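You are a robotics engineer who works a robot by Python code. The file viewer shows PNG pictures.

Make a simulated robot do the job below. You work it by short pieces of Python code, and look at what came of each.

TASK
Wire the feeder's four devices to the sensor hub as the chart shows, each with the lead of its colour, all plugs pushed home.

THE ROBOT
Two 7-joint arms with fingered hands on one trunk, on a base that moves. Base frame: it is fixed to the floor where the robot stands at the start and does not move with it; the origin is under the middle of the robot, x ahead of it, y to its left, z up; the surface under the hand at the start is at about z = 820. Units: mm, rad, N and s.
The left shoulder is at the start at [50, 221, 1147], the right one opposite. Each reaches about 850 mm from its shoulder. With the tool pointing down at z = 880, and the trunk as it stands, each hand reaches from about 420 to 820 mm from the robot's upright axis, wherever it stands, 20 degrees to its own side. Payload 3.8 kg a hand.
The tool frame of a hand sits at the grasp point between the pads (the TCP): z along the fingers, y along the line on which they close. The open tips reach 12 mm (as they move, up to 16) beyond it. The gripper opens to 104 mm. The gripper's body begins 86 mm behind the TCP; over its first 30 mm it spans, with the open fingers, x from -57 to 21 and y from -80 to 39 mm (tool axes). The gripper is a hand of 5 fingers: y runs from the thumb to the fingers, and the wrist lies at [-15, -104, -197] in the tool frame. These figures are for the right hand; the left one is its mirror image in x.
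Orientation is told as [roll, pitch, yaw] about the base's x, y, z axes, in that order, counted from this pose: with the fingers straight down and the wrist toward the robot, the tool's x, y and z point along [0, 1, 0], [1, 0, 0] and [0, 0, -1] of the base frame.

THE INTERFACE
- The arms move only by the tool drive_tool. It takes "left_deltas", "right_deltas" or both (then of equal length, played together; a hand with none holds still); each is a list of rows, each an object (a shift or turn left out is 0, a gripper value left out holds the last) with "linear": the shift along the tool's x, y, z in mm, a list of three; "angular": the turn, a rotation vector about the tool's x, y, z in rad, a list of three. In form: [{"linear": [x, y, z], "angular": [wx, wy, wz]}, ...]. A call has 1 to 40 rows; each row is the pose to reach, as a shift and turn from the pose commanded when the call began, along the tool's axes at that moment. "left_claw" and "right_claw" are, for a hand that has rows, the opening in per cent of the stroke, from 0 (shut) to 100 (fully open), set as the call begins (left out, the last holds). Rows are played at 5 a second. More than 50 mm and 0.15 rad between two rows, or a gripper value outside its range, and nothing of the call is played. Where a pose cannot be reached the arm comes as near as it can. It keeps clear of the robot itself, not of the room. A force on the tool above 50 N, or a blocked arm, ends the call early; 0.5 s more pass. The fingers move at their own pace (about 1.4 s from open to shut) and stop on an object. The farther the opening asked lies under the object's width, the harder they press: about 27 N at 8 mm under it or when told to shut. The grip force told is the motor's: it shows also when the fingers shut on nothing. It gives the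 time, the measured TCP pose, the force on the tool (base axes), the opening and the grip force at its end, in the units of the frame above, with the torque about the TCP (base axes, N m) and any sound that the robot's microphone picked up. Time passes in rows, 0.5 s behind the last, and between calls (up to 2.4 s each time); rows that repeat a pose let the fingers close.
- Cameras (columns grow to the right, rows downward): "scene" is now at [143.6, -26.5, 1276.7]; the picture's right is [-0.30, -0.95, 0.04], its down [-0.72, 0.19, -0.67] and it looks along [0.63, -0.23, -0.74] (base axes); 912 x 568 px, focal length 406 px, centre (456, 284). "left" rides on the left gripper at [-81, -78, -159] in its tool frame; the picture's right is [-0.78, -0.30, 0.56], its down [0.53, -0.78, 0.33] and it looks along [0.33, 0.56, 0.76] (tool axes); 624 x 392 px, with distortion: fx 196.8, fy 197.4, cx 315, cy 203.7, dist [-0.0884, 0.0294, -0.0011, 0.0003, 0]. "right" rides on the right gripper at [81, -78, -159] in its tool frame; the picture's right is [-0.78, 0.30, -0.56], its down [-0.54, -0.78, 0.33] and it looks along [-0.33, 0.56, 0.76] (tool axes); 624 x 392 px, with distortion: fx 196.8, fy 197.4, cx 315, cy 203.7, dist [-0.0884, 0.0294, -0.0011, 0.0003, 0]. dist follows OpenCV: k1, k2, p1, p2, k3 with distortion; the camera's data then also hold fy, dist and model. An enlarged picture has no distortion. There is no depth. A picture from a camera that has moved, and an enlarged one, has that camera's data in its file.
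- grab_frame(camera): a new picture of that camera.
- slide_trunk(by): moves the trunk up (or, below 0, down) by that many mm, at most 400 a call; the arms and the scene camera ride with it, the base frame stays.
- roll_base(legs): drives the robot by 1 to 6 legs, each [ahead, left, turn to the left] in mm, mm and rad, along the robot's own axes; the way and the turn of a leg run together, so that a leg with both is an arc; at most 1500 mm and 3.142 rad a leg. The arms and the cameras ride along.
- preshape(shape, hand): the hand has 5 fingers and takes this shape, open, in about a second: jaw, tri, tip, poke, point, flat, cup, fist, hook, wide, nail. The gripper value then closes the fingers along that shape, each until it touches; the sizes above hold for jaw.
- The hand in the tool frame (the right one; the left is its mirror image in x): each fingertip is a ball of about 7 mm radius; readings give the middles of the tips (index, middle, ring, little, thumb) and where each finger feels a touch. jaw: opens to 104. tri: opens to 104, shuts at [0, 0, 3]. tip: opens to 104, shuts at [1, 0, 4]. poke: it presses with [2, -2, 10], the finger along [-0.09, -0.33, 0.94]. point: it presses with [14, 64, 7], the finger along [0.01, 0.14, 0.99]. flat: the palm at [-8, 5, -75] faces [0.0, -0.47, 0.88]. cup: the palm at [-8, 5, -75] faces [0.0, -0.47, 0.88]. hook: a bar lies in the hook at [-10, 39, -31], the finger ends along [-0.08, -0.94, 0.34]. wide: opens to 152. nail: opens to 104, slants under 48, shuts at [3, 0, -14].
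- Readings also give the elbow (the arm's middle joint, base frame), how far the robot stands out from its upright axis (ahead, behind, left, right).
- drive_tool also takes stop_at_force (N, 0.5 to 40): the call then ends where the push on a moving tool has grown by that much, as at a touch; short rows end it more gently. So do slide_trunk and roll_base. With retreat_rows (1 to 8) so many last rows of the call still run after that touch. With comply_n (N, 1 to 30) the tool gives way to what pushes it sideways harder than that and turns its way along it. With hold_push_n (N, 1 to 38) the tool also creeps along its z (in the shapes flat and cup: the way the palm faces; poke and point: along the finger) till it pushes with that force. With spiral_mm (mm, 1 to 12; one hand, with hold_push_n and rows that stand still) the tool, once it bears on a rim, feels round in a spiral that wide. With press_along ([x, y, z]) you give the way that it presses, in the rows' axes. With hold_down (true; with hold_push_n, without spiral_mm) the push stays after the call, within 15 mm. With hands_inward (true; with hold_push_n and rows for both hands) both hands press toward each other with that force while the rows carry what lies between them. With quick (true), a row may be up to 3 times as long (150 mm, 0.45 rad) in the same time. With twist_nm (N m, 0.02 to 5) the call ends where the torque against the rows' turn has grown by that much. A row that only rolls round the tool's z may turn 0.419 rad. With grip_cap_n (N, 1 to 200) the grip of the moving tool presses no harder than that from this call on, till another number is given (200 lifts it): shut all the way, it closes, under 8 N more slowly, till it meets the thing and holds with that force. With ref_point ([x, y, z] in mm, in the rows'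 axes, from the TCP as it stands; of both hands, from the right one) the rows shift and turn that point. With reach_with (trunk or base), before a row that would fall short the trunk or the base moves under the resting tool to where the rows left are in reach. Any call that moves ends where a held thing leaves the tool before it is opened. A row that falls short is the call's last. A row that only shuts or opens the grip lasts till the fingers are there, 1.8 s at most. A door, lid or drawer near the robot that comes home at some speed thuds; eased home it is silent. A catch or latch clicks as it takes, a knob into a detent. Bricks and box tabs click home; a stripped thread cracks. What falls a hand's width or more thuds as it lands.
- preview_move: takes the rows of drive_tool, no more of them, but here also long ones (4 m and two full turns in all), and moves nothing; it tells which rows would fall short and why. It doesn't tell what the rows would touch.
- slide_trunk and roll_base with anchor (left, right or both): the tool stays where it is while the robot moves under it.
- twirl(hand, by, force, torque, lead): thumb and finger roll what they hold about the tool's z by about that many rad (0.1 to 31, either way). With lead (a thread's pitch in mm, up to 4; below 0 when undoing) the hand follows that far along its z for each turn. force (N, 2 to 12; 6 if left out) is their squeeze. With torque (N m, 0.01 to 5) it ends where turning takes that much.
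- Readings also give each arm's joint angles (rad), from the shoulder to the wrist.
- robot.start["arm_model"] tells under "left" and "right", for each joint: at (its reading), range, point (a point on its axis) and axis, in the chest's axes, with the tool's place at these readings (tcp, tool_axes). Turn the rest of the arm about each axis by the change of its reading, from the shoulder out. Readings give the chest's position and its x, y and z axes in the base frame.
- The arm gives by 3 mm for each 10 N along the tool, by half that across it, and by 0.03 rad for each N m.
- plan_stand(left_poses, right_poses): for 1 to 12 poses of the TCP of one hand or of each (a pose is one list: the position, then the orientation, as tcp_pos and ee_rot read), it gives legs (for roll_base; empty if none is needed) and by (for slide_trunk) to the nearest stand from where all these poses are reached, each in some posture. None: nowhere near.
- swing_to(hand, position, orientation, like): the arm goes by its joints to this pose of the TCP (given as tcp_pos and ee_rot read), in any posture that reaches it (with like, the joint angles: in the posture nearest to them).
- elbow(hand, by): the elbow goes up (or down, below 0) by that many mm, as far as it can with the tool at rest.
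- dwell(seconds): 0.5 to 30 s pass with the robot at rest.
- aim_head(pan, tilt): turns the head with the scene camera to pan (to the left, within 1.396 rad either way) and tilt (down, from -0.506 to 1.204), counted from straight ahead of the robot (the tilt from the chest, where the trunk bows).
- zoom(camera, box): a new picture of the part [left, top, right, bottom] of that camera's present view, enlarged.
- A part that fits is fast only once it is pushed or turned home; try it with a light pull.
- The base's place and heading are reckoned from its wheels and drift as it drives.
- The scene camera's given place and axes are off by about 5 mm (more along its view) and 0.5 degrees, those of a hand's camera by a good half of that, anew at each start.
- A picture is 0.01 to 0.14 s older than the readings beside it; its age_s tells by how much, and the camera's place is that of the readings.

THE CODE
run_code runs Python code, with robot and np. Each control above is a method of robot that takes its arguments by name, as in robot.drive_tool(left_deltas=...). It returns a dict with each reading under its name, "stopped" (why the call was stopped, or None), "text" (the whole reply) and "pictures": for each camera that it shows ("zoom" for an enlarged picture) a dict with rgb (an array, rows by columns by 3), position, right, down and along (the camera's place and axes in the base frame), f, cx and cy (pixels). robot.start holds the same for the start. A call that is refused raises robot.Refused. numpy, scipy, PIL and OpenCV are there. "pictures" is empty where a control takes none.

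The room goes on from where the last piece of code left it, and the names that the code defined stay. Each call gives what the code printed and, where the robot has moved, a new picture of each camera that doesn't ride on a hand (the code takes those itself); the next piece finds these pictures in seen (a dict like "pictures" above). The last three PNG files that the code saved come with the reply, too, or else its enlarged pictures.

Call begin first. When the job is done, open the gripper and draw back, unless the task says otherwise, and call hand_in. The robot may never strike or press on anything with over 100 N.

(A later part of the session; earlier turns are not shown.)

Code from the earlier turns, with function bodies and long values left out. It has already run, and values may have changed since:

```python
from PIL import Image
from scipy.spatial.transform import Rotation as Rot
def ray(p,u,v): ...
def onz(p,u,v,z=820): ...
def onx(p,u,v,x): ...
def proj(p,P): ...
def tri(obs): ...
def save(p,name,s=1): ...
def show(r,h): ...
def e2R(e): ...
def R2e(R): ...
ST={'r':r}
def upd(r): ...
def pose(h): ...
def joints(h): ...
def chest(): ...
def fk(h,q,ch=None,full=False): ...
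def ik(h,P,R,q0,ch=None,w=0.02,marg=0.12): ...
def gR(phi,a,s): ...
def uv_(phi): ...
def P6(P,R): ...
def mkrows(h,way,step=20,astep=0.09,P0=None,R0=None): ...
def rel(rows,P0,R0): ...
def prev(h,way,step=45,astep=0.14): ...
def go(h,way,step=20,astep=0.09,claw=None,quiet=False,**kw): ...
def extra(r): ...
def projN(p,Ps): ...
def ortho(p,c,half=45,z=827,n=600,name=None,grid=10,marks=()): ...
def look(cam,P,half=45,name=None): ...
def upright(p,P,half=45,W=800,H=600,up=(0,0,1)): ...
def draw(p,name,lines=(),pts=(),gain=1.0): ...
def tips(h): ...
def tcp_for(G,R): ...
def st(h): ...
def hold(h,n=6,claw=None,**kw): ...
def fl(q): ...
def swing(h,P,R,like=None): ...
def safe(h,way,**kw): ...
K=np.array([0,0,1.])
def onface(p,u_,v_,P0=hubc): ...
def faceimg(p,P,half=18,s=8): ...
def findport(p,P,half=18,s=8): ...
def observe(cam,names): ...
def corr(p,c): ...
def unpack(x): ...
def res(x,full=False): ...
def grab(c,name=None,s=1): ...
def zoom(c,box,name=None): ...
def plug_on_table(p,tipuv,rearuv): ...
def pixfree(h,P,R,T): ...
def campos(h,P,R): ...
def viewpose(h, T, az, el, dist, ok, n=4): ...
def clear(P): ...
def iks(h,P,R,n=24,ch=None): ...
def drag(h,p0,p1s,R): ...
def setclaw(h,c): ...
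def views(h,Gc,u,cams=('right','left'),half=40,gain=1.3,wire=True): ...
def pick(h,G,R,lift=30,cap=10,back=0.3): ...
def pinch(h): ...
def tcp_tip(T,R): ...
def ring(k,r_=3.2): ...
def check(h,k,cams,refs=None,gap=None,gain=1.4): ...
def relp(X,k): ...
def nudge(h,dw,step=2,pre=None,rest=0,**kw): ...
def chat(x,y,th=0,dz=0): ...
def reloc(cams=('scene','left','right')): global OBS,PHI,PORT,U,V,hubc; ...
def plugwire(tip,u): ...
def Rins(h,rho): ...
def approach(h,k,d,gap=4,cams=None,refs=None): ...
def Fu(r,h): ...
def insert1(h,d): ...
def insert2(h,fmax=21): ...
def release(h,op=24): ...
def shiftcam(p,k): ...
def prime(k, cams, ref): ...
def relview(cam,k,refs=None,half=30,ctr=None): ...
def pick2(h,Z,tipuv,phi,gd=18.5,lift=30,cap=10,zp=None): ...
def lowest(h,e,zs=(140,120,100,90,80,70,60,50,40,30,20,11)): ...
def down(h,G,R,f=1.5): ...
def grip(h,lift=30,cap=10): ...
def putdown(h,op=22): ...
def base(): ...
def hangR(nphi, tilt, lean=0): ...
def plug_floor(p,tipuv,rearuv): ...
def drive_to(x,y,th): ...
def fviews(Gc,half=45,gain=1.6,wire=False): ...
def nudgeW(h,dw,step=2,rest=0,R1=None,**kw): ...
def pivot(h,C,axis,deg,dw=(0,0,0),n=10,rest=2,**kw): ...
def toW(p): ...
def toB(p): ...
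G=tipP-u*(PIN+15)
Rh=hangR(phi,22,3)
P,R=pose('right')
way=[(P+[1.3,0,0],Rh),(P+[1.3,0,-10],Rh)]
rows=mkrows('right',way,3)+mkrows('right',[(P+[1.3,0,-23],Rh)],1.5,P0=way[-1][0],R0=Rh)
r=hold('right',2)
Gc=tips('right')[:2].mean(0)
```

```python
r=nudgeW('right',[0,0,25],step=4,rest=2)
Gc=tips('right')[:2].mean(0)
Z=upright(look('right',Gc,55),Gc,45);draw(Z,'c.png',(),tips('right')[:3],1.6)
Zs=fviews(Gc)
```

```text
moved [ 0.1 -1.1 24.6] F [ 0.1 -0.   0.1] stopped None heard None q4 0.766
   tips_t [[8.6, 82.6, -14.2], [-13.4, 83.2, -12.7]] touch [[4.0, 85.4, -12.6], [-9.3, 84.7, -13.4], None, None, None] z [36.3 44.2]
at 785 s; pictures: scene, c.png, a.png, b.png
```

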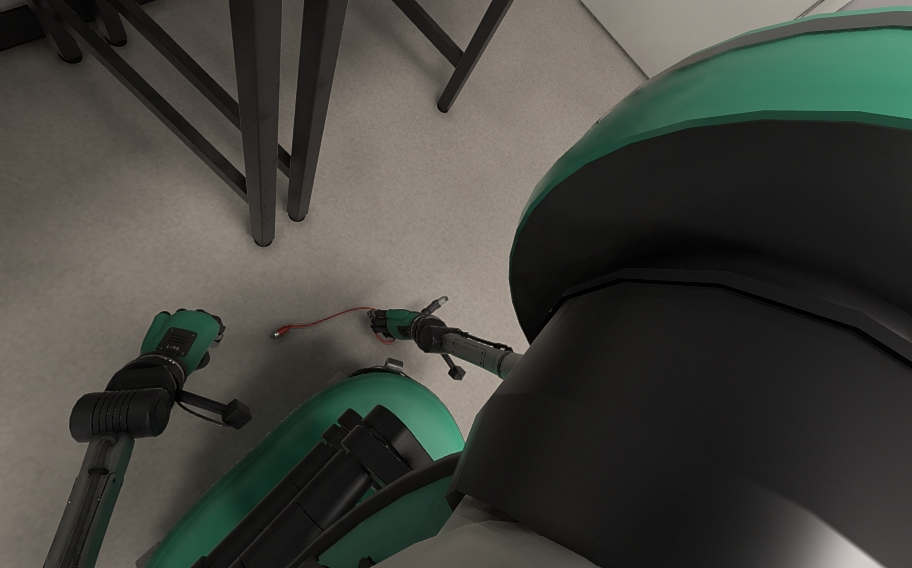

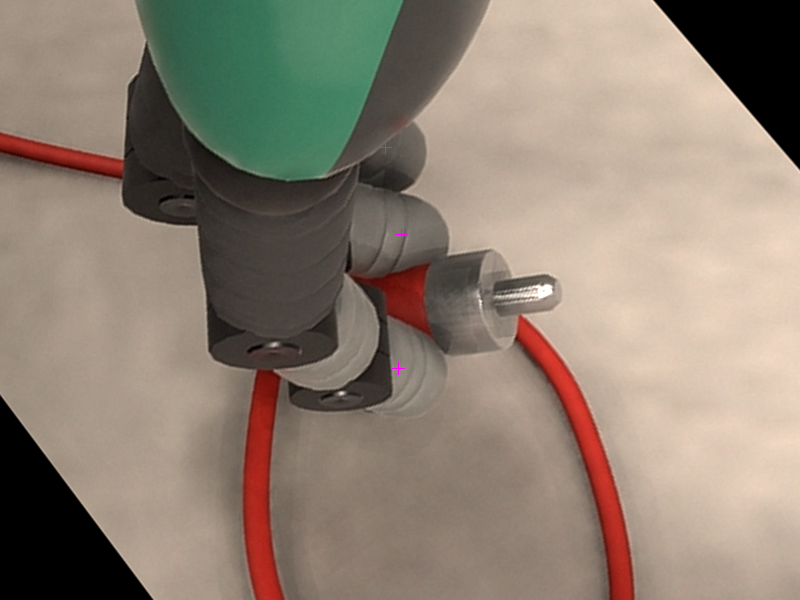

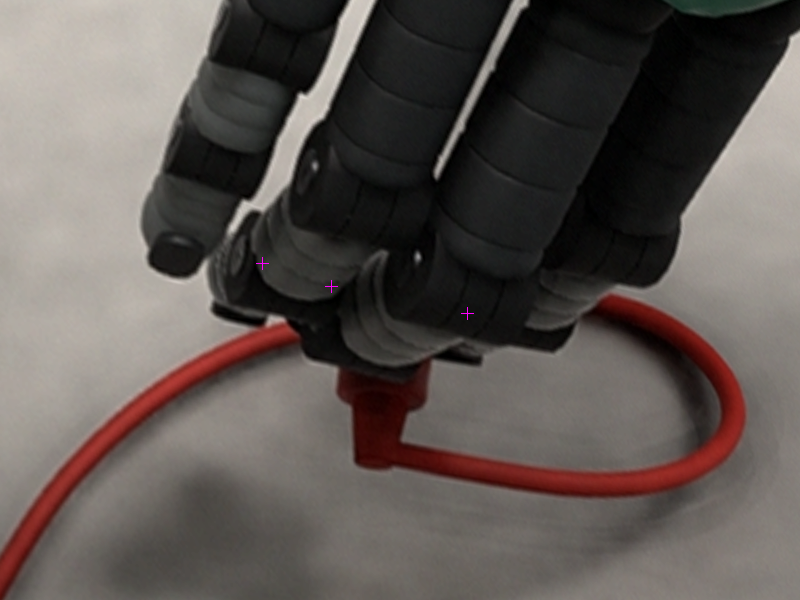

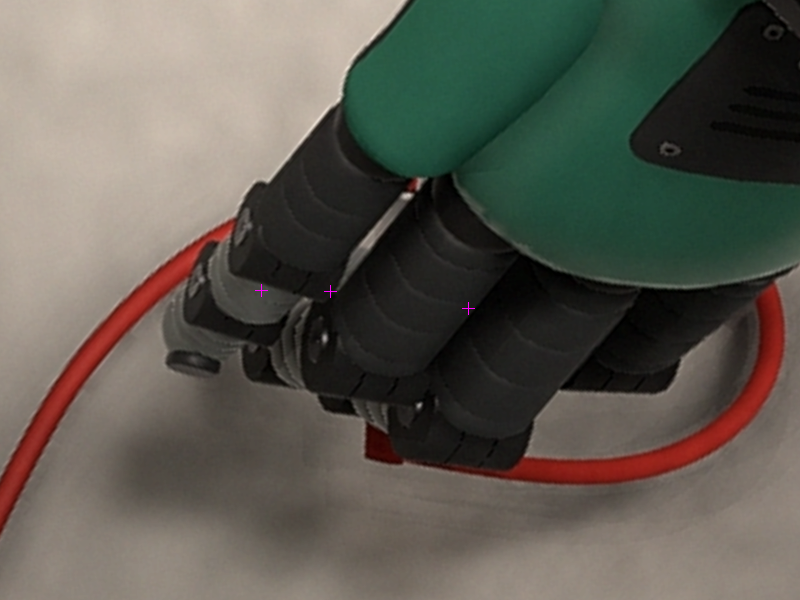

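```python
def scis():
    r=ST['r'];t=r.get('right_touch');f=np.array(r['right_fingertips'])
    if not t or not t[0] or not t[1]: print('touch',t);return False
    d=(np.array(t[0])+t[1]-f[0]-f[1])/2;print('spacing',round(np.linalg.norm(f[0]-f[1]),1),'offset',d,'out',round(d@[0,.71,.7],1),'clock',r['clock']);return True
for i in range(5):
    hold('right',1)
    if not scis(): break
Z=upright(look('right',Gc,55),Gc,45);draw(Z,'c.png',(),tips('right')[:3],1.6)
```

```text
spacing 21.4 offset [0.1 1.4 0.1] out 1.0 clock 785.7
spacing 21.8 offset [0.3 1.5 0.5] out 1.4 clock 786.0
spacing 21.3 offset [0.9 0.9 0.8] out 1.2 clock 786.5
spacing 21.6 offset [0.4 1.2 0.4] out 1.1 clock 786.8
spacing 21.6 offset [0.1 1.6 0.2] out 1.2 clock 787.2
at 787 s; pictures: scene, c.png
```

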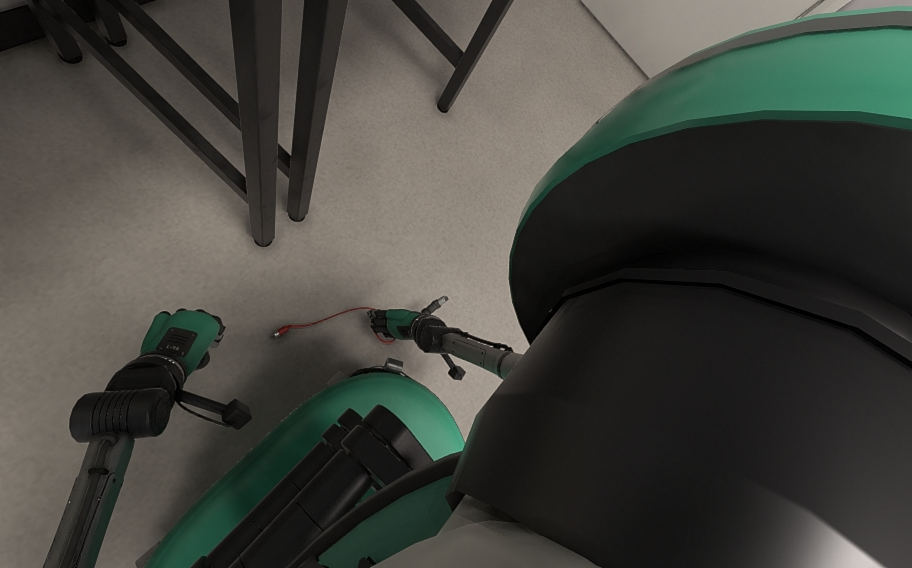

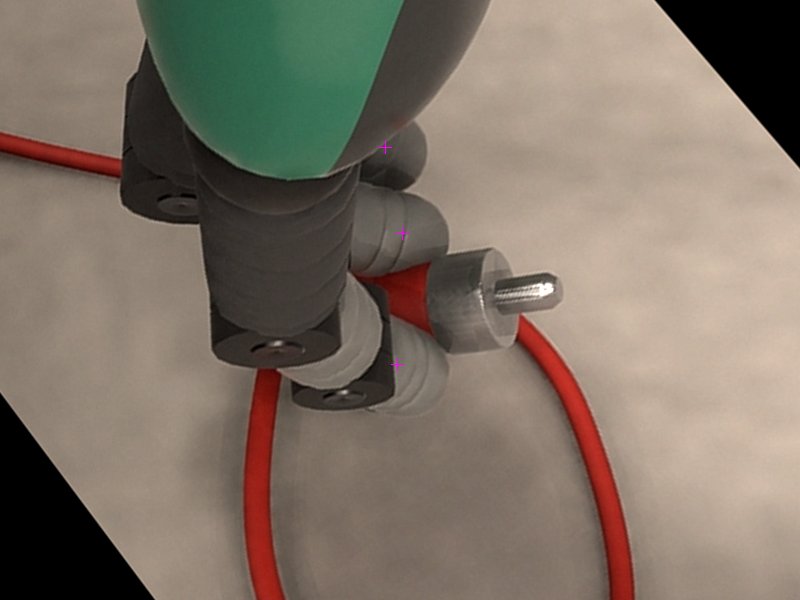

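```python
P,R=pose('right');Mw=np.array([-2.4,83,-13.5])
way=[(toW([270,-365,110])-R@Mw,R),(toW([345,-320,200])-R@Mw,R),(toW([365,-250,350])-R@Mw,R)]
safe('right',way,step=10);scis()
Gc=tips('right')[:2].mean(0);print(Gc)
grab('left','a.png',1.5)
Z=upright(look('right',Gc,55),Gc,45);draw(Z,'c.png',(),tips('right')[:3],1.6)
```

```text
right tcp [ 147.3 -605.6  397.2] rot [-34.9  43.1  55.4] F [ 0.7  0.6 -0.5] M [0.01, 0.02, -0.01] open 151.5 gf 0.1 stopped None
   q [-0.36, 0.26, -0.04, 2.34, -0.22, -1.07, -1.18] elbow [-234.5, -535.3, 672.8]
spacing 21.8 offset [0.2 2.5 1.2] out 2.6 clock 796.9
[ 181.9 -545.8  349.7]
at 797 s; pictures: scene, a.png, c.png
```

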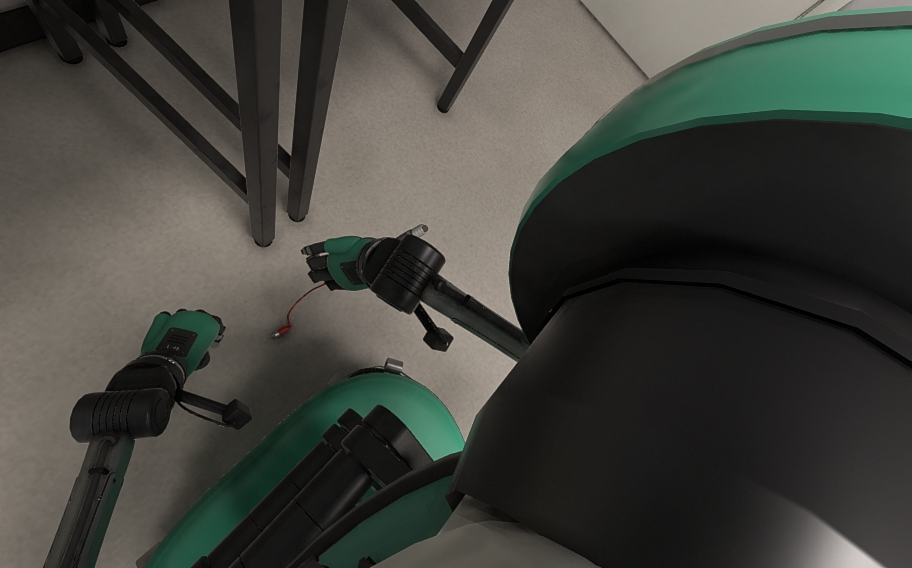

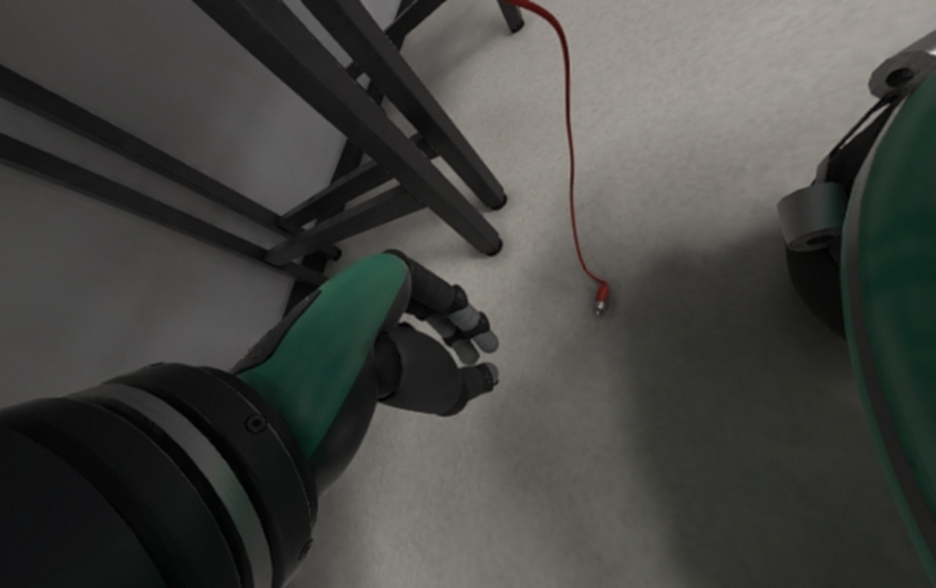

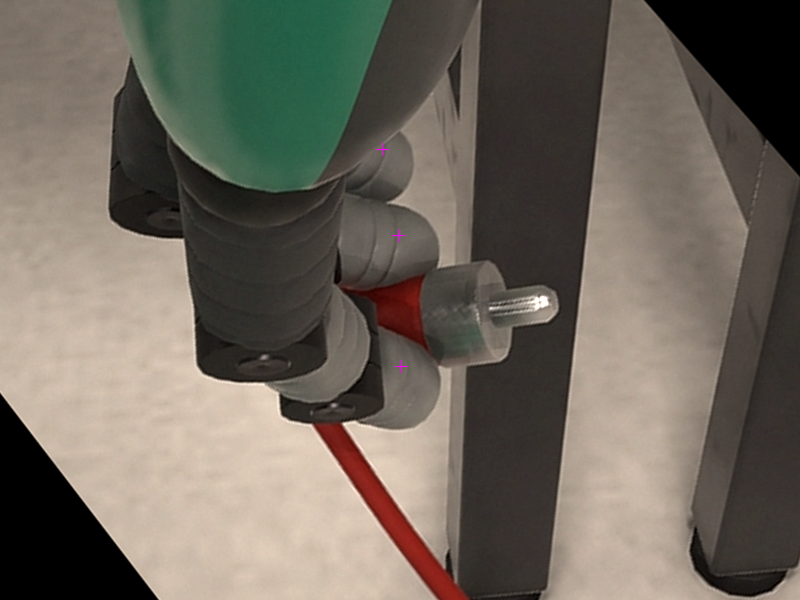

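```python
from scipy import ndimage as ndi
def redmask(p):
    a=p['rgb'].astype(float);return (a[...,0]>1.55*a[...,1]+6)&(a[...,0]>1.55*a[...,2]+6)&(a[...,0]>35)
def cordat(ps,z,c,half=50):
    xs=np.arange(-half,half,0.5);X,Y=np.meshgrid(c[0]+xs,c[1]+xs);Ps=np.stack([X,Y,np.full_like(X,z)],-1);cost=0
    for p in ps:
        m=redmask(p);D=ndi.gaussian_filter(ndi.distance_transform_edt(~m)-ndi.distance_transform_edt(m),0.7);uv=projN(p,Ps)
        d=ndi.map_coordinates(D,[uv[...,1],uv[...,0]],order=1,cval=50)
        cost=cost+d*np.linalg.norm(np.array([c[0],c[1],z])-p['position'])/p['f']
    i=np.unravel_index(np.argmin(cost),cost.shape);return Ps[i],round(float(cost[i]),1)
ps=[grab('left'),look('scene',[190,-510,240],120),grab('right')]
for z in (290,270,250,230,210): print(z,cordat(ps,z,[190,-510]),cordat(ps[:2],z,[190,-510]))
C=cordat(ps,250,[190,-510])[0]
RL=gR(-97,65,-1);uL=uv_(-97)
if np.linalg.norm(C[:2]-[190,-510])<48:
    safe('left',[(C-uL*55,RL)],step=25,astep=0.14,claw=55)
scis()
ps=[grab('left'),look('scene',C,70),look('right',C,70)]
for z in (270,250,230): print(z,cordat(ps,z,C,30))
draw(ps[0],'a.png',(),[C],1.3);draw(ps[1],'b.png',(),[C],1.3);draw(ps[2],'c.png',(),[C],1.3)
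```

```text
290 (array([ 163., -554.,  290.]), 11.8) (array([ 161. , -460.5,  290. ]), 4.4)
270 (array([ 163., -560.,  270.]), 17.6) (array([ 165. , -460.5,  270. ]), -0.4)
250 (array([ 175.5, -555. ,  250. ]), 17.7) (array([ 170.5, -464.5,  250. ]), -1.0)
230 (array([ 178.5, -560. ,  230. ]), 17.0) (array([ 176. , -460.5,  230. ]), 1.4)
210 (array([ 183., -560.,  210.]), 22.3) (array([ 182. , -474.5,  210. ]), -0.5)
left hand would fall short: row 11 (row 11: the arm would meet the robot's body; short by 11.0 mm and 0.105 rad; no clear posture reaches the last pose from here; it does with the base 0.0 mm ahead and -200.0 to the left; it does with the tool turned by [0.384, 0.105, -0.332] rad about the base axes; with reach_with the robot looks for a place from which the rows are in reach)
left fingertips at the last pose, as now bent (base frame): [[190.0, -510.0, 255.0], [191.0, -503.0, 240.0], [182.0, -441.0, 250.0], [183.0, -430.0, 243.0], [172.0, -503.0, 248.0]]
Traceback (most recent call last):
  File "code128", line 16, in <module>
    safe('left',[(C-uL*55,RL)],step=25,astep=0.14,claw=55)
    ~~~~^^^^^^^^^^^^^^^^^^^^^^^^^^^^^^^^^^^^^^^^^^^^^^^^^^
  File "code19", line 8, in safe
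    if not t.startswith('every row'): print(t);raise SystemExit('not in reach')
                                               ^^^^^^^^^^^^^^^^^^^^^^^^^^^^^^^^
SystemExit: not in reach
at 797 s; pictures: scene, 1584_zoom.png
```

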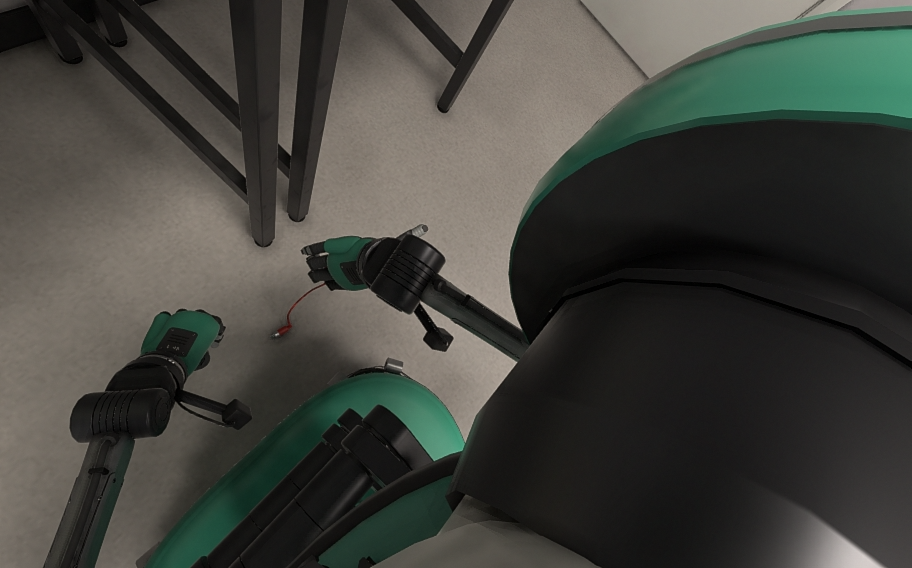

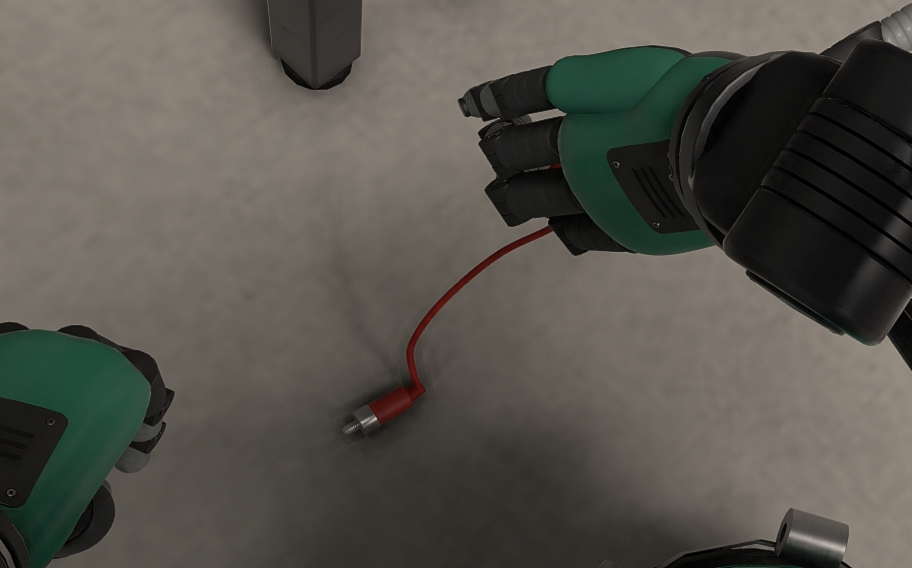

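```python
ps=[grab('left'),look('scene',[190,-510,240],120),grab('right')]
for p,n in zip(ps,'abc'):
    L=[np.array([[172,-525,z] for z in range(0,351,10)],float)]
    draw(p,n+'.png',L,[[172,-525,z] for z in (0,100,200,250,300,350)],1.3)
    print(p['position'],redmask(p).sum())
for n in 'ac':
    im=Image.open(n+'.png');im.resize((im.width*2,im.height*2),Image.BICUBIC).save(n+'.png')
```

```text
[ 138.1 -326.9  390.6] 450
[  96.5 -338.3  965. ] 2681
[  17.4 -515.5  511.7] 329
at 797 s; pictures: b.png, a.png, c.png
```

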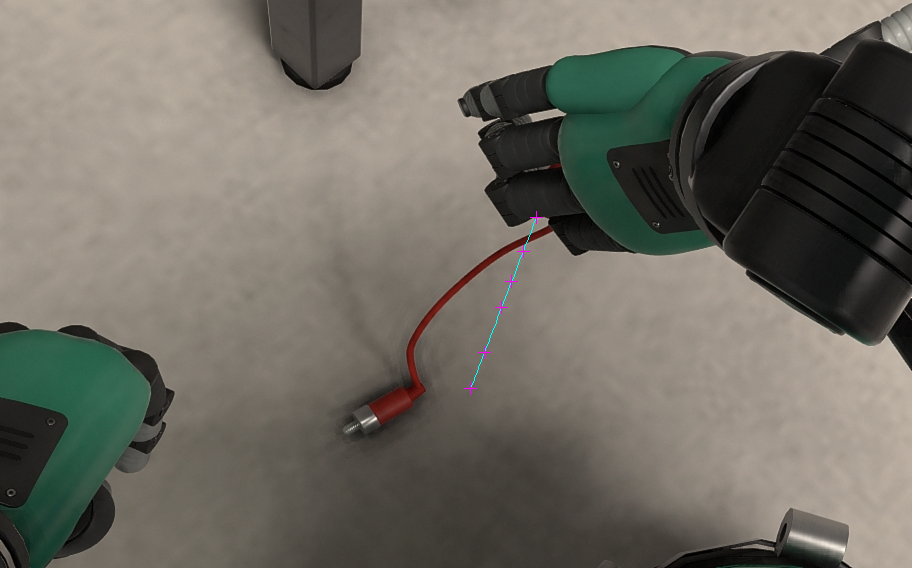

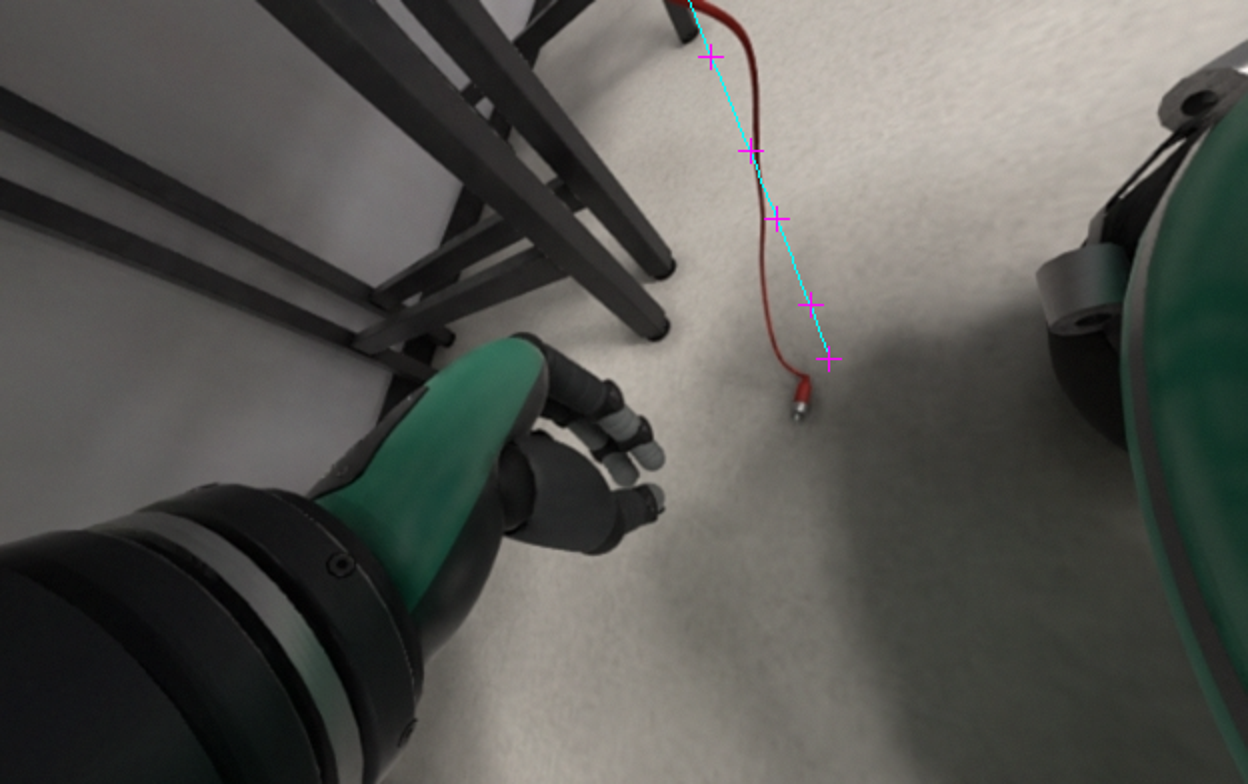

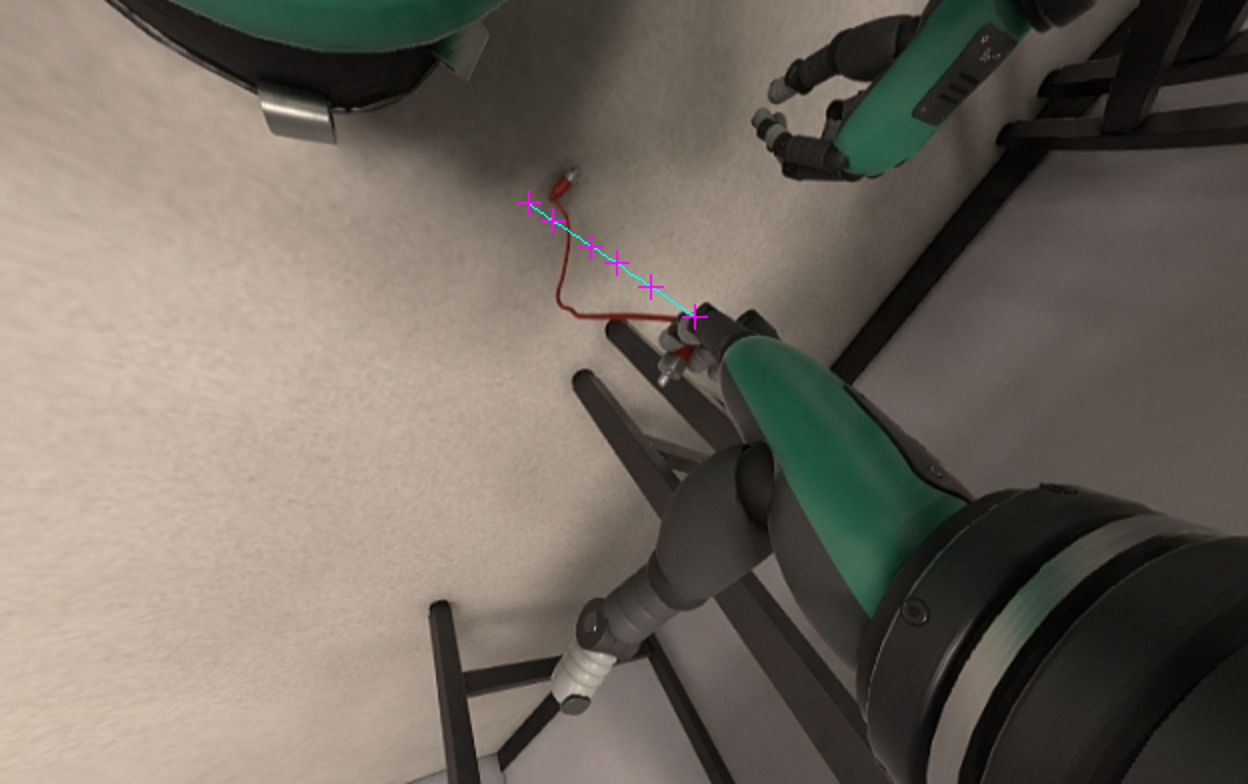

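```python
pl=look('left',[180,-560,190],170);pr=look('right',[180,-560,190],170);psn=look('scene',[185,-540,190],100)
cc={}
for z in range(320,60,-20):
    cc[z]=cordat([pl,pr],z,[185,-560],70);print(z,cc[z],cordat([psn,pr],z,[185,-560],70))
```

```text
320 (array([ 177.5, -536. ,  320. ]), -4.5) (array([ 172.5, -537.5,  320. ]), -0.8)
300 (array([ 166., -549.,  300.]), -5.0) (array([ 175.5, -544.5,  300. ]), -0.0)
280 (array([ 161.5, -560. ,  280. ]), -4.1) (array([ 178. , -551.5,  280. ]), 0.7)
260 (array([ 164., -567.,  260.]), -3.3) (array([ 181., -560.,  260.]), 3.0)
240 (array([ 169.5, -573.5,  240. ]), -2.2) (array([ 184.5, -567.5,  240. ]), 4.5)
220 (array([ 174.5, -576.5,  220. ]), -2.0) (array([ 187. , -574.5,  220. ]), 6.2)
200 (array([ 181., -580.,  200.]), -2.3) (array([ 185.5, -580. ,  200. ]), 5.2)
180 (array([ 185., -585.,  180.]), -2.0) (array([ 189.5, -583.5,  180. ]), 2.2)
160 (array([ 189. , -587.5,  160. ]), -2.0) (array([ 185.5, -582.5,  160. ]), -1.3)
140 (array([ 194.5, -587.5,  140. ]), -1.5) (array([ 191.5, -582. ,  140. ]), -3.2)
120 (array([ 201.5, -586.5,  120. ]), -2.6) (array([ 199., -574.,  120.]), -3.5)
100 (array([ 207.5, -572.5,  100. ]), -2.5) (array([ 205. , -562.5,  100. ]), -3.7)
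80 (array([ 212.5, -562. ,   80. ]), -3.0) (array([ 209., -550.,   80.]), -3.7)
at 797 s; pictures: 1593_zoom.png, 1595_zoom.png, 1597_zoom.png
```

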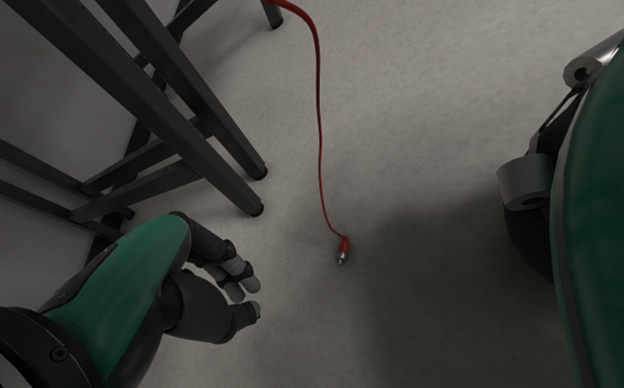

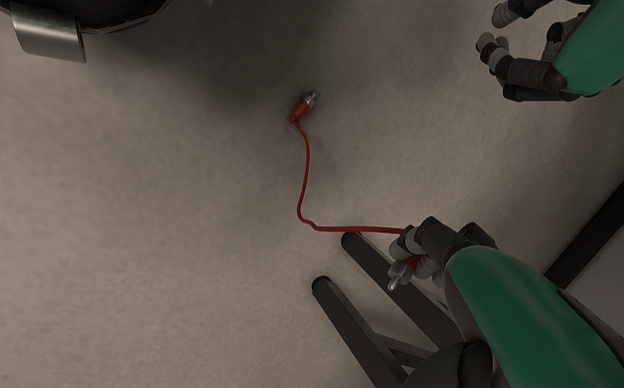

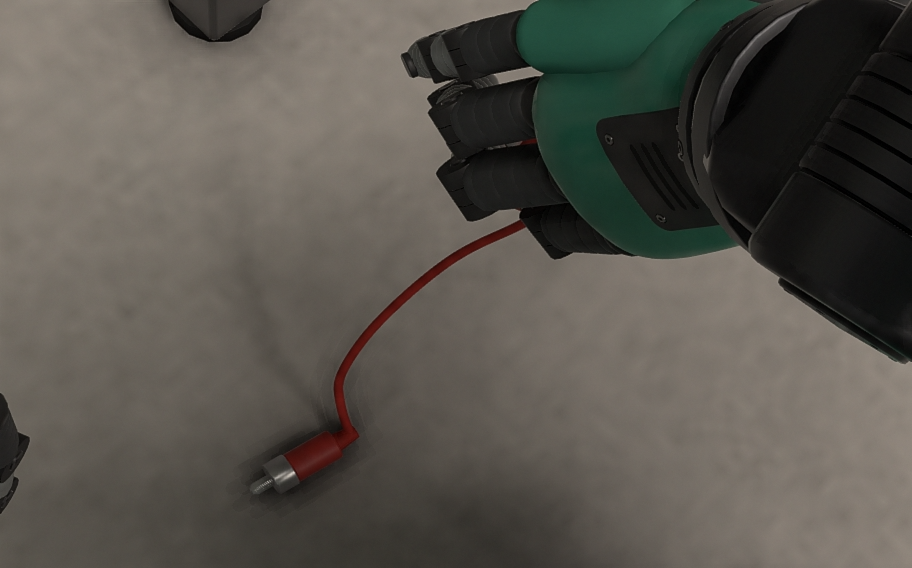

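```python
P,R=pose('right')
for tb in ([430,-100,370],[430,-60,370],[440,-20,380]):
    print(tb,prev('right',[(toW(tb)-R@Mw,R)])[:120])
for cb in ([420,-130,260],[420,-90,260],[430,-50,270]):
  for ph,a in ((-97,70),(-75,70),(-75,80),(-60,75)):
    RL=gR(ph,a,-1);uL=uv_(ph);C=toW(cb)
    t=prev('left',[(C-uL*70,RL),(C,RL)]);print(cb,ph,a,t[:110])
```

```text
[430, -100, 370] every row is in reach
right fingertips at the last pose, as now bent (base frame): [[257.0, -402.0, 368.0], [276.0, -405
[430, -60, 370] every row is in reach
right fingertips at the last pose, as now bent (base frame): [[262.0, -362.0, 368.0], [281.0, -365
[440, -20, 380] right hand would fall short: row 6 (row 6: the arm would meet the other arm; short by 9.0 mm and 0.0 rad; another postur
[420, -130, 260] -97 70 every row is in reach
left fingertips at the last pose, as now bent (base frame): [[260.0, -442.0, 266.0], [26
[420, -130, 260] -75 70 left hand would fall short: row 12, 13 (row 12: the arm would meet the robot's body; short by 1.0 mm and 0.087
[420, -130, 260] -75 80 left hand would fall short: row 12, 13, 14, 15, 16 (row 12: the arm would meet the robot's body; short by 2.0 
[420, -130, 260] -60 75 left hand would fall short: row 10, 12, 13, 14, 15, 16, 17 (row 10: the arm would meet the robot's body; short
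[420, -90, 260] -97 70 every row is in reach
left fingertips at the last pose, as now bent (base frame): [[266.0, -402.0, 266.0], [26
[420, -90, 260] -75 70 every row is in reach
left fingertips at the last pose, as now bent (base frame): [[268.0, -398.0, 266.0], [26
[420, -90, 260] -75 80 left hand would fall short: row 12, 13, 14, 15, 16 (row 12: the arm would meet the robot's body; short by 3.0 
[420, -90, 260] -60 75 left hand would fall short: row 12, 13, 14, 15, 16, 17 (row 12: the arm would meet the robot's body; short by 
[430, -50, 270] -97 70 every row is in reach
left fingertips at the last pose, as now bent (base frame): [[281.0, -364.0, 276.0], [28
[430, -50, 270] -75 70 every row is in reach
left fingertips at the last pose, as now bent (base frame): [[283.0, -360.0, 276.0], [28
[430, -50, 270] -75 80 left hand would fall short: row 13, 14, 15, 16 (row 13: the arm would meet the robot's body; short by 4.0 mm a
[430, -50, 270] -60 75 left hand would fall short: row 13, 14, 15, 16, 17 (row 13: the arm would meet the robot's body; short by 2.0
at 797 s; pictures: scene
```

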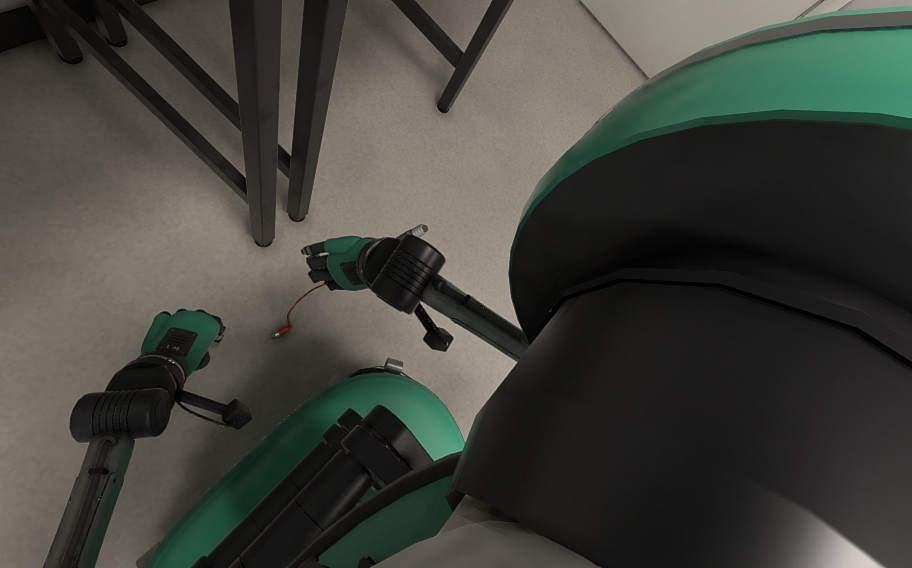

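```python
def both(wl,wr,n,**kw):
    a={}
    for h,w in (('left',wl),('right',wr)):
        P0,R0=pose(h);rv=Rot.from_matrix(w[1]@R0.T).as_rotvec()
        rows=[(P0+(w[0]-P0)*s,Rot.from_rotvec(rv*s).as_matrix()@R0) for s in np.arange(1,n+1)/n]
        a[h+'_deltas']=rel(rows,P0,R0)
    o=robot.preview_move(**a)['text']
    if not o.startswith('every row'): print(o);raise SystemExit('not in reach')
    r=upd(robot.drive_tool(**a,**kw));show(r,'left');show(r,'right');return r
P,R=pose('right');RL=gR(-97,72,-1);uL=uv_(-97);C=toW([420,-120,250])
both((C-uL*80,RL),(toW([435,-105,360])-R@Mw,R),14,left_claw=55)
scis()
pl=look('left',C,90);pr=look('right',C,110);psn=look('scene',C,80)
for z in range(290,190,-20):
    print(z,cordat([pl,pr],z,C,70),cordat([pl,psn],z,C,70))
for p,n in zip((pl,pr,psn),'abc'): draw(p,n+'.png',(),[C],1.4)
print(C)
```

```text
left tcp [ 261.3 -344.5  249.9] rot [-71.8   0.   -6.8] F [-0.5  0.3 -0.4] M [-0.01, -0.02, 0.02] open 54.4 gf 0.1 stopped None
right tcp [ 238.7 -468.9  408.5] rot [-35.2  42.9  55.2] F [0.  0.2 0.2] M [0.02, 0.0, -0.02] open 152.1 gf 0.0 stopped None
spacing 21.8 offset [0.2 2.9 1.3] out 3.0 clock 801.1
290 (array([ 280.2, -388.9,  290. ]), -3.7) (array([ 322.7, -480.4,  290. ]), 15.4)
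270 (array([ 276.2, -391.4,  270. ]), -3.9) (array([ 323.2, -482.4,  270. ]), 16.1)
250 (array([ 269.7, -395.9,  250. ]), -3.9) (array([ 323.2, -492.9,  250. ]), 18.8)
230 (array([ 262.7, -402.9,  230. ]), -4.0) (array([ 198.2, -353.4,  230. ]), 41.5)
210 (array([ 255.2, -407.9,  210. ]), -3.3) (array([ 201.7, -353.4,  210. ]), 21.9)
[ 253.7 -422.9  250. ]
at 801 s; pictures: scene, a.png, b.png, c.png
```

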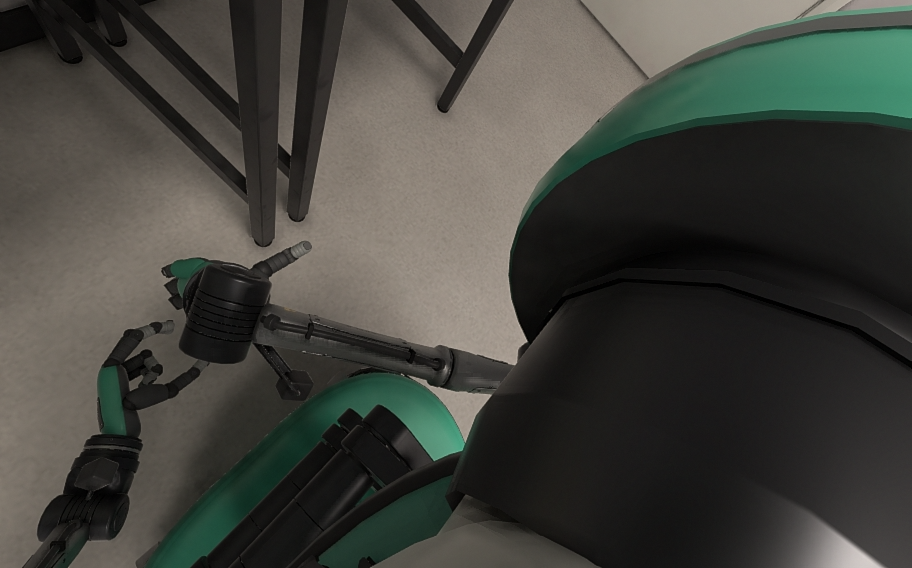

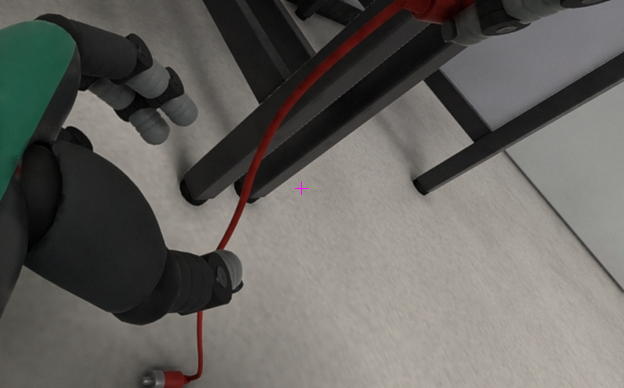

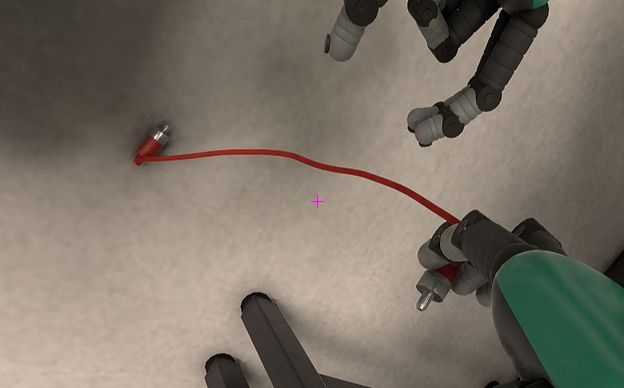

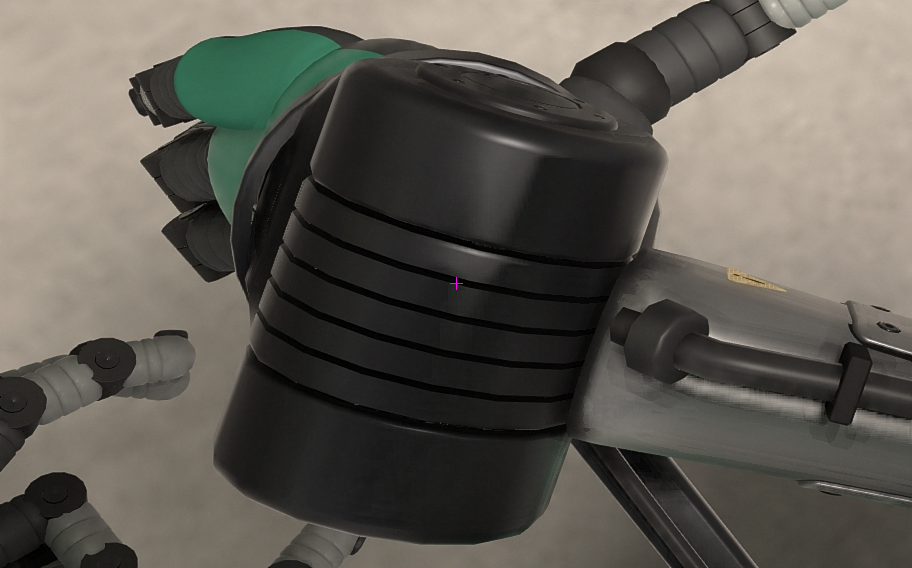

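```python
C=np.array([277.3,-390.7,275.]);RL=gR(-97,82,-1)
Pt=C+RL[:,2]*2.5
t=prev('left',[(Pt-RL[:,2]*35,RL),(Pt,RL)]);print(t[:200])
if not t.startswith('every'):
    RL=gR(-97,72,-1);Pt=C+RL[:,2]*3
safe('left',[(Pt-RL[:,2]*35,RL),(Pt,RL)],step=15,astep=0.1)
scis()
pl=look('left',C,50);pr=look('right',C,60)
P,R=pose('left');cs=[cordat([pl,pr],z,C,25) for z in (285,275,265)]
for c,e in cs: print(c,e,'tool',R.T@(c-P))
for p,n in zip((pl,pr),'ab'): draw(p,n+'.png',(),list(tips('left')[[0,1,4]])+[cs[1][0]],1.4)
```

```text
every row is in reach
left fingertips at the last pose, as now bent (base frame): [[313.0, -403.0, 283.0], [313.0, -400.0, 266.0], [279.0, -335.0, 258.0], [279.0, -327.0, 248.0], [243.0, -392.0, 275.0
left tcp [ 278.5 -392.8  274.3] rot [-81.9   0.   -7.2] F [-0.7  0.9 -0.2] M [0.01, 0.03, -0.02] open 54.4 gf 0.0 stopped None
   q [0.82, 0.03, -1.49, 0.39, 0.62, 0.99, 1.5] elbow [117.4, -83.4, 591.4]
spacing 21.8 offset [0.1 2.9 1.2] out 2.9 clock 804.6
[ 285.3 -394.2  285. ] -3.6 tool [-10.7   6.9  -1. ]
[ 284.3 -395.7  275. ] -3.6 tool [-1.   6.1  2. ]
[ 282.3 -397.2  265. ] -3.5 tool [8.7 4.3 5.2]
at 805 s; pictures: scene, a.png, b.png
```

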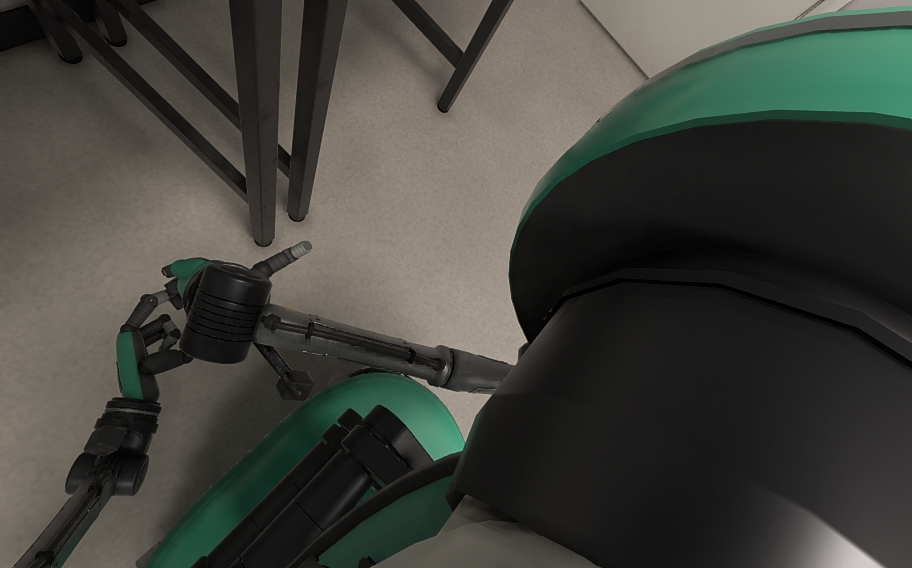

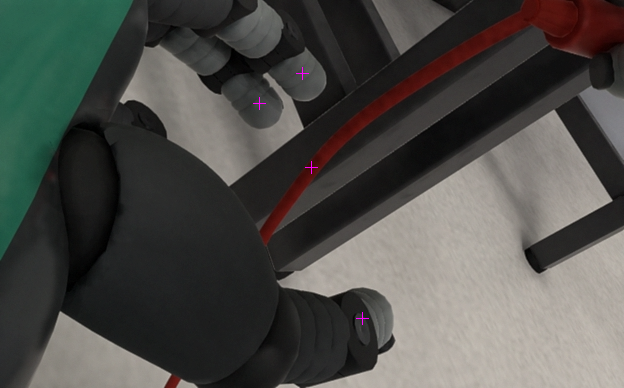

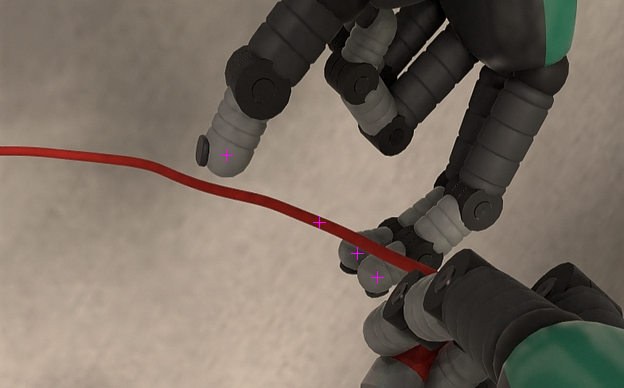

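```python
P,R=pose('left')
go('left',[(P+R@[0,4.5,3.5],R)],step=3)
r=hold('left',8,0,grip_cap_n=15);st('left');scis()
pl=look('left',C,50);pr=look('right',C,60)
for p,n in zip((pl,pr),'ab'): draw(p,n+'.png',(),list(tips('left')[[0,1,4]]),1.5)
print(r['left_fingertips'])
```

```text
left tcp [ 282.8 -398.   275.4] rot [-81.9   0.1  -7.2] F [-0.8  0.9  1.1] M [0.03, 0.01, 0.0] open 54.4 gf 0.1 stopped None
   tips [-9.   6.8  5.1] [0.6 2.1 3.1] touch None open 0.0 gf 15.2
spacing 20.6 offset [0.7 2.  1. ] out 2.2 clock 812.1
[[-9.0, 6.8, 5.1], [10.1, -0.2, 1.8], [24.7, -6.5, -64.5], [36.7, -5.9, -70.2], [0.6, 2.1, 3.1]]
at 812 s; pictures: scene, a.png, b.png
```

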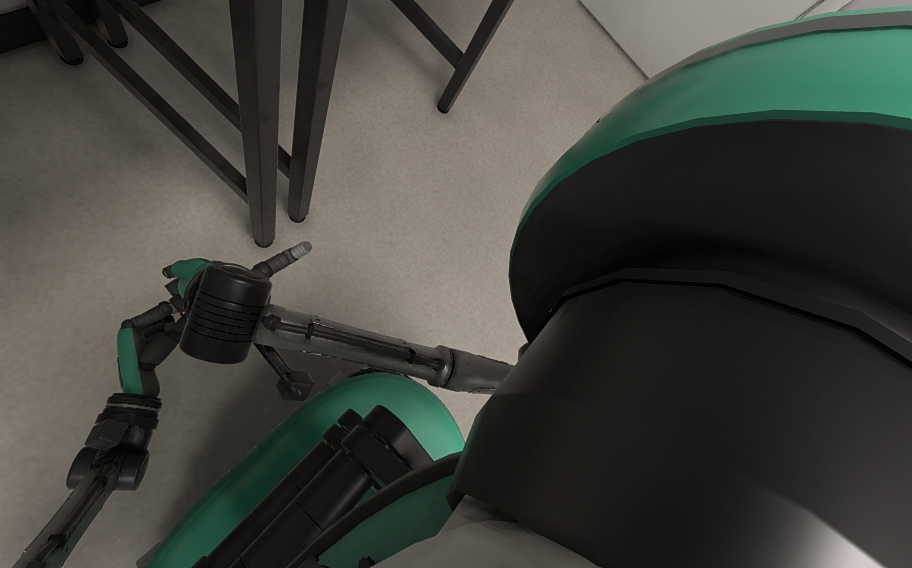

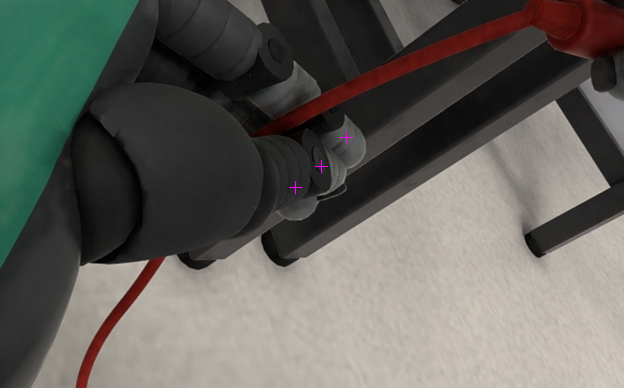

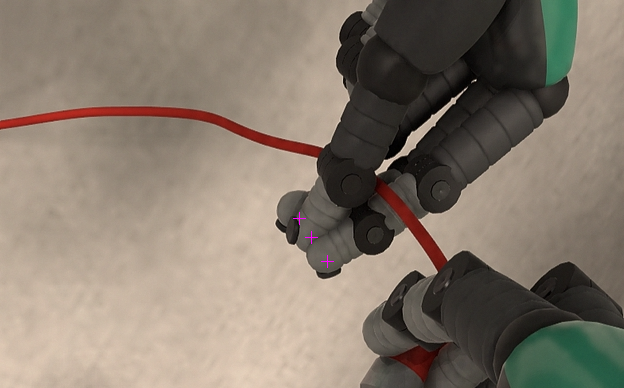

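```python
setclaw('left',22)
P,R=pose('left')
go('left',[(P+R@[0,0,-4.5],R)]*1,step=3);hold('left',2)
scis()
pl=look('left',C,40);pr=look('right',C,50)
P,R=pose('left');cs=[cordat([pl,pr],z,C,25) for z in (295,285,275,265)]
for c,e in cs: print(c,e,'tool',R.T@(c-P))
print(ST['r']['left_fingertips'])
for p,n in zip((pl,pr),'ab'): draw(p,n+'.png',(),list(tips('left')[[0,1,4]])+[cs[2][0]],1.5)
```

```text
left tcp [ 284.2 -392.7  274.4] rot [-81.9   0.   -7.2] F [ 0.2 -0.1  0.4] M [-0.01, 0.01, 0.02] open 21.6 gf 0.0 stopped None
spacing 21.4 offset [0.4 2.7 1.8] out 3.2 clock 816.0
[ 294.8 -384.7  295. ] -3.8 tool [-19.4   9.6 -11.7]
[ 295.8 -384.2  285. ] -3.7 tool [ -9.4  10.6 -10.9]
[ 295.8 -384.2  275. ] -3.4 tool [ 0.5 10.6 -9.5]
[ 294.8 -383.7  265. ] -3.3 tool [10.5  9.6 -8.5]
[[-9.7, 17.5, 3.9], [10.2, 17.6, 3.8], [25.7, -7.1, -54.8], [35.5, -8.7, -62.2], [0.1, -19.2, 2.6]]
at 816 s; pictures: scene, a.png, b.png
```

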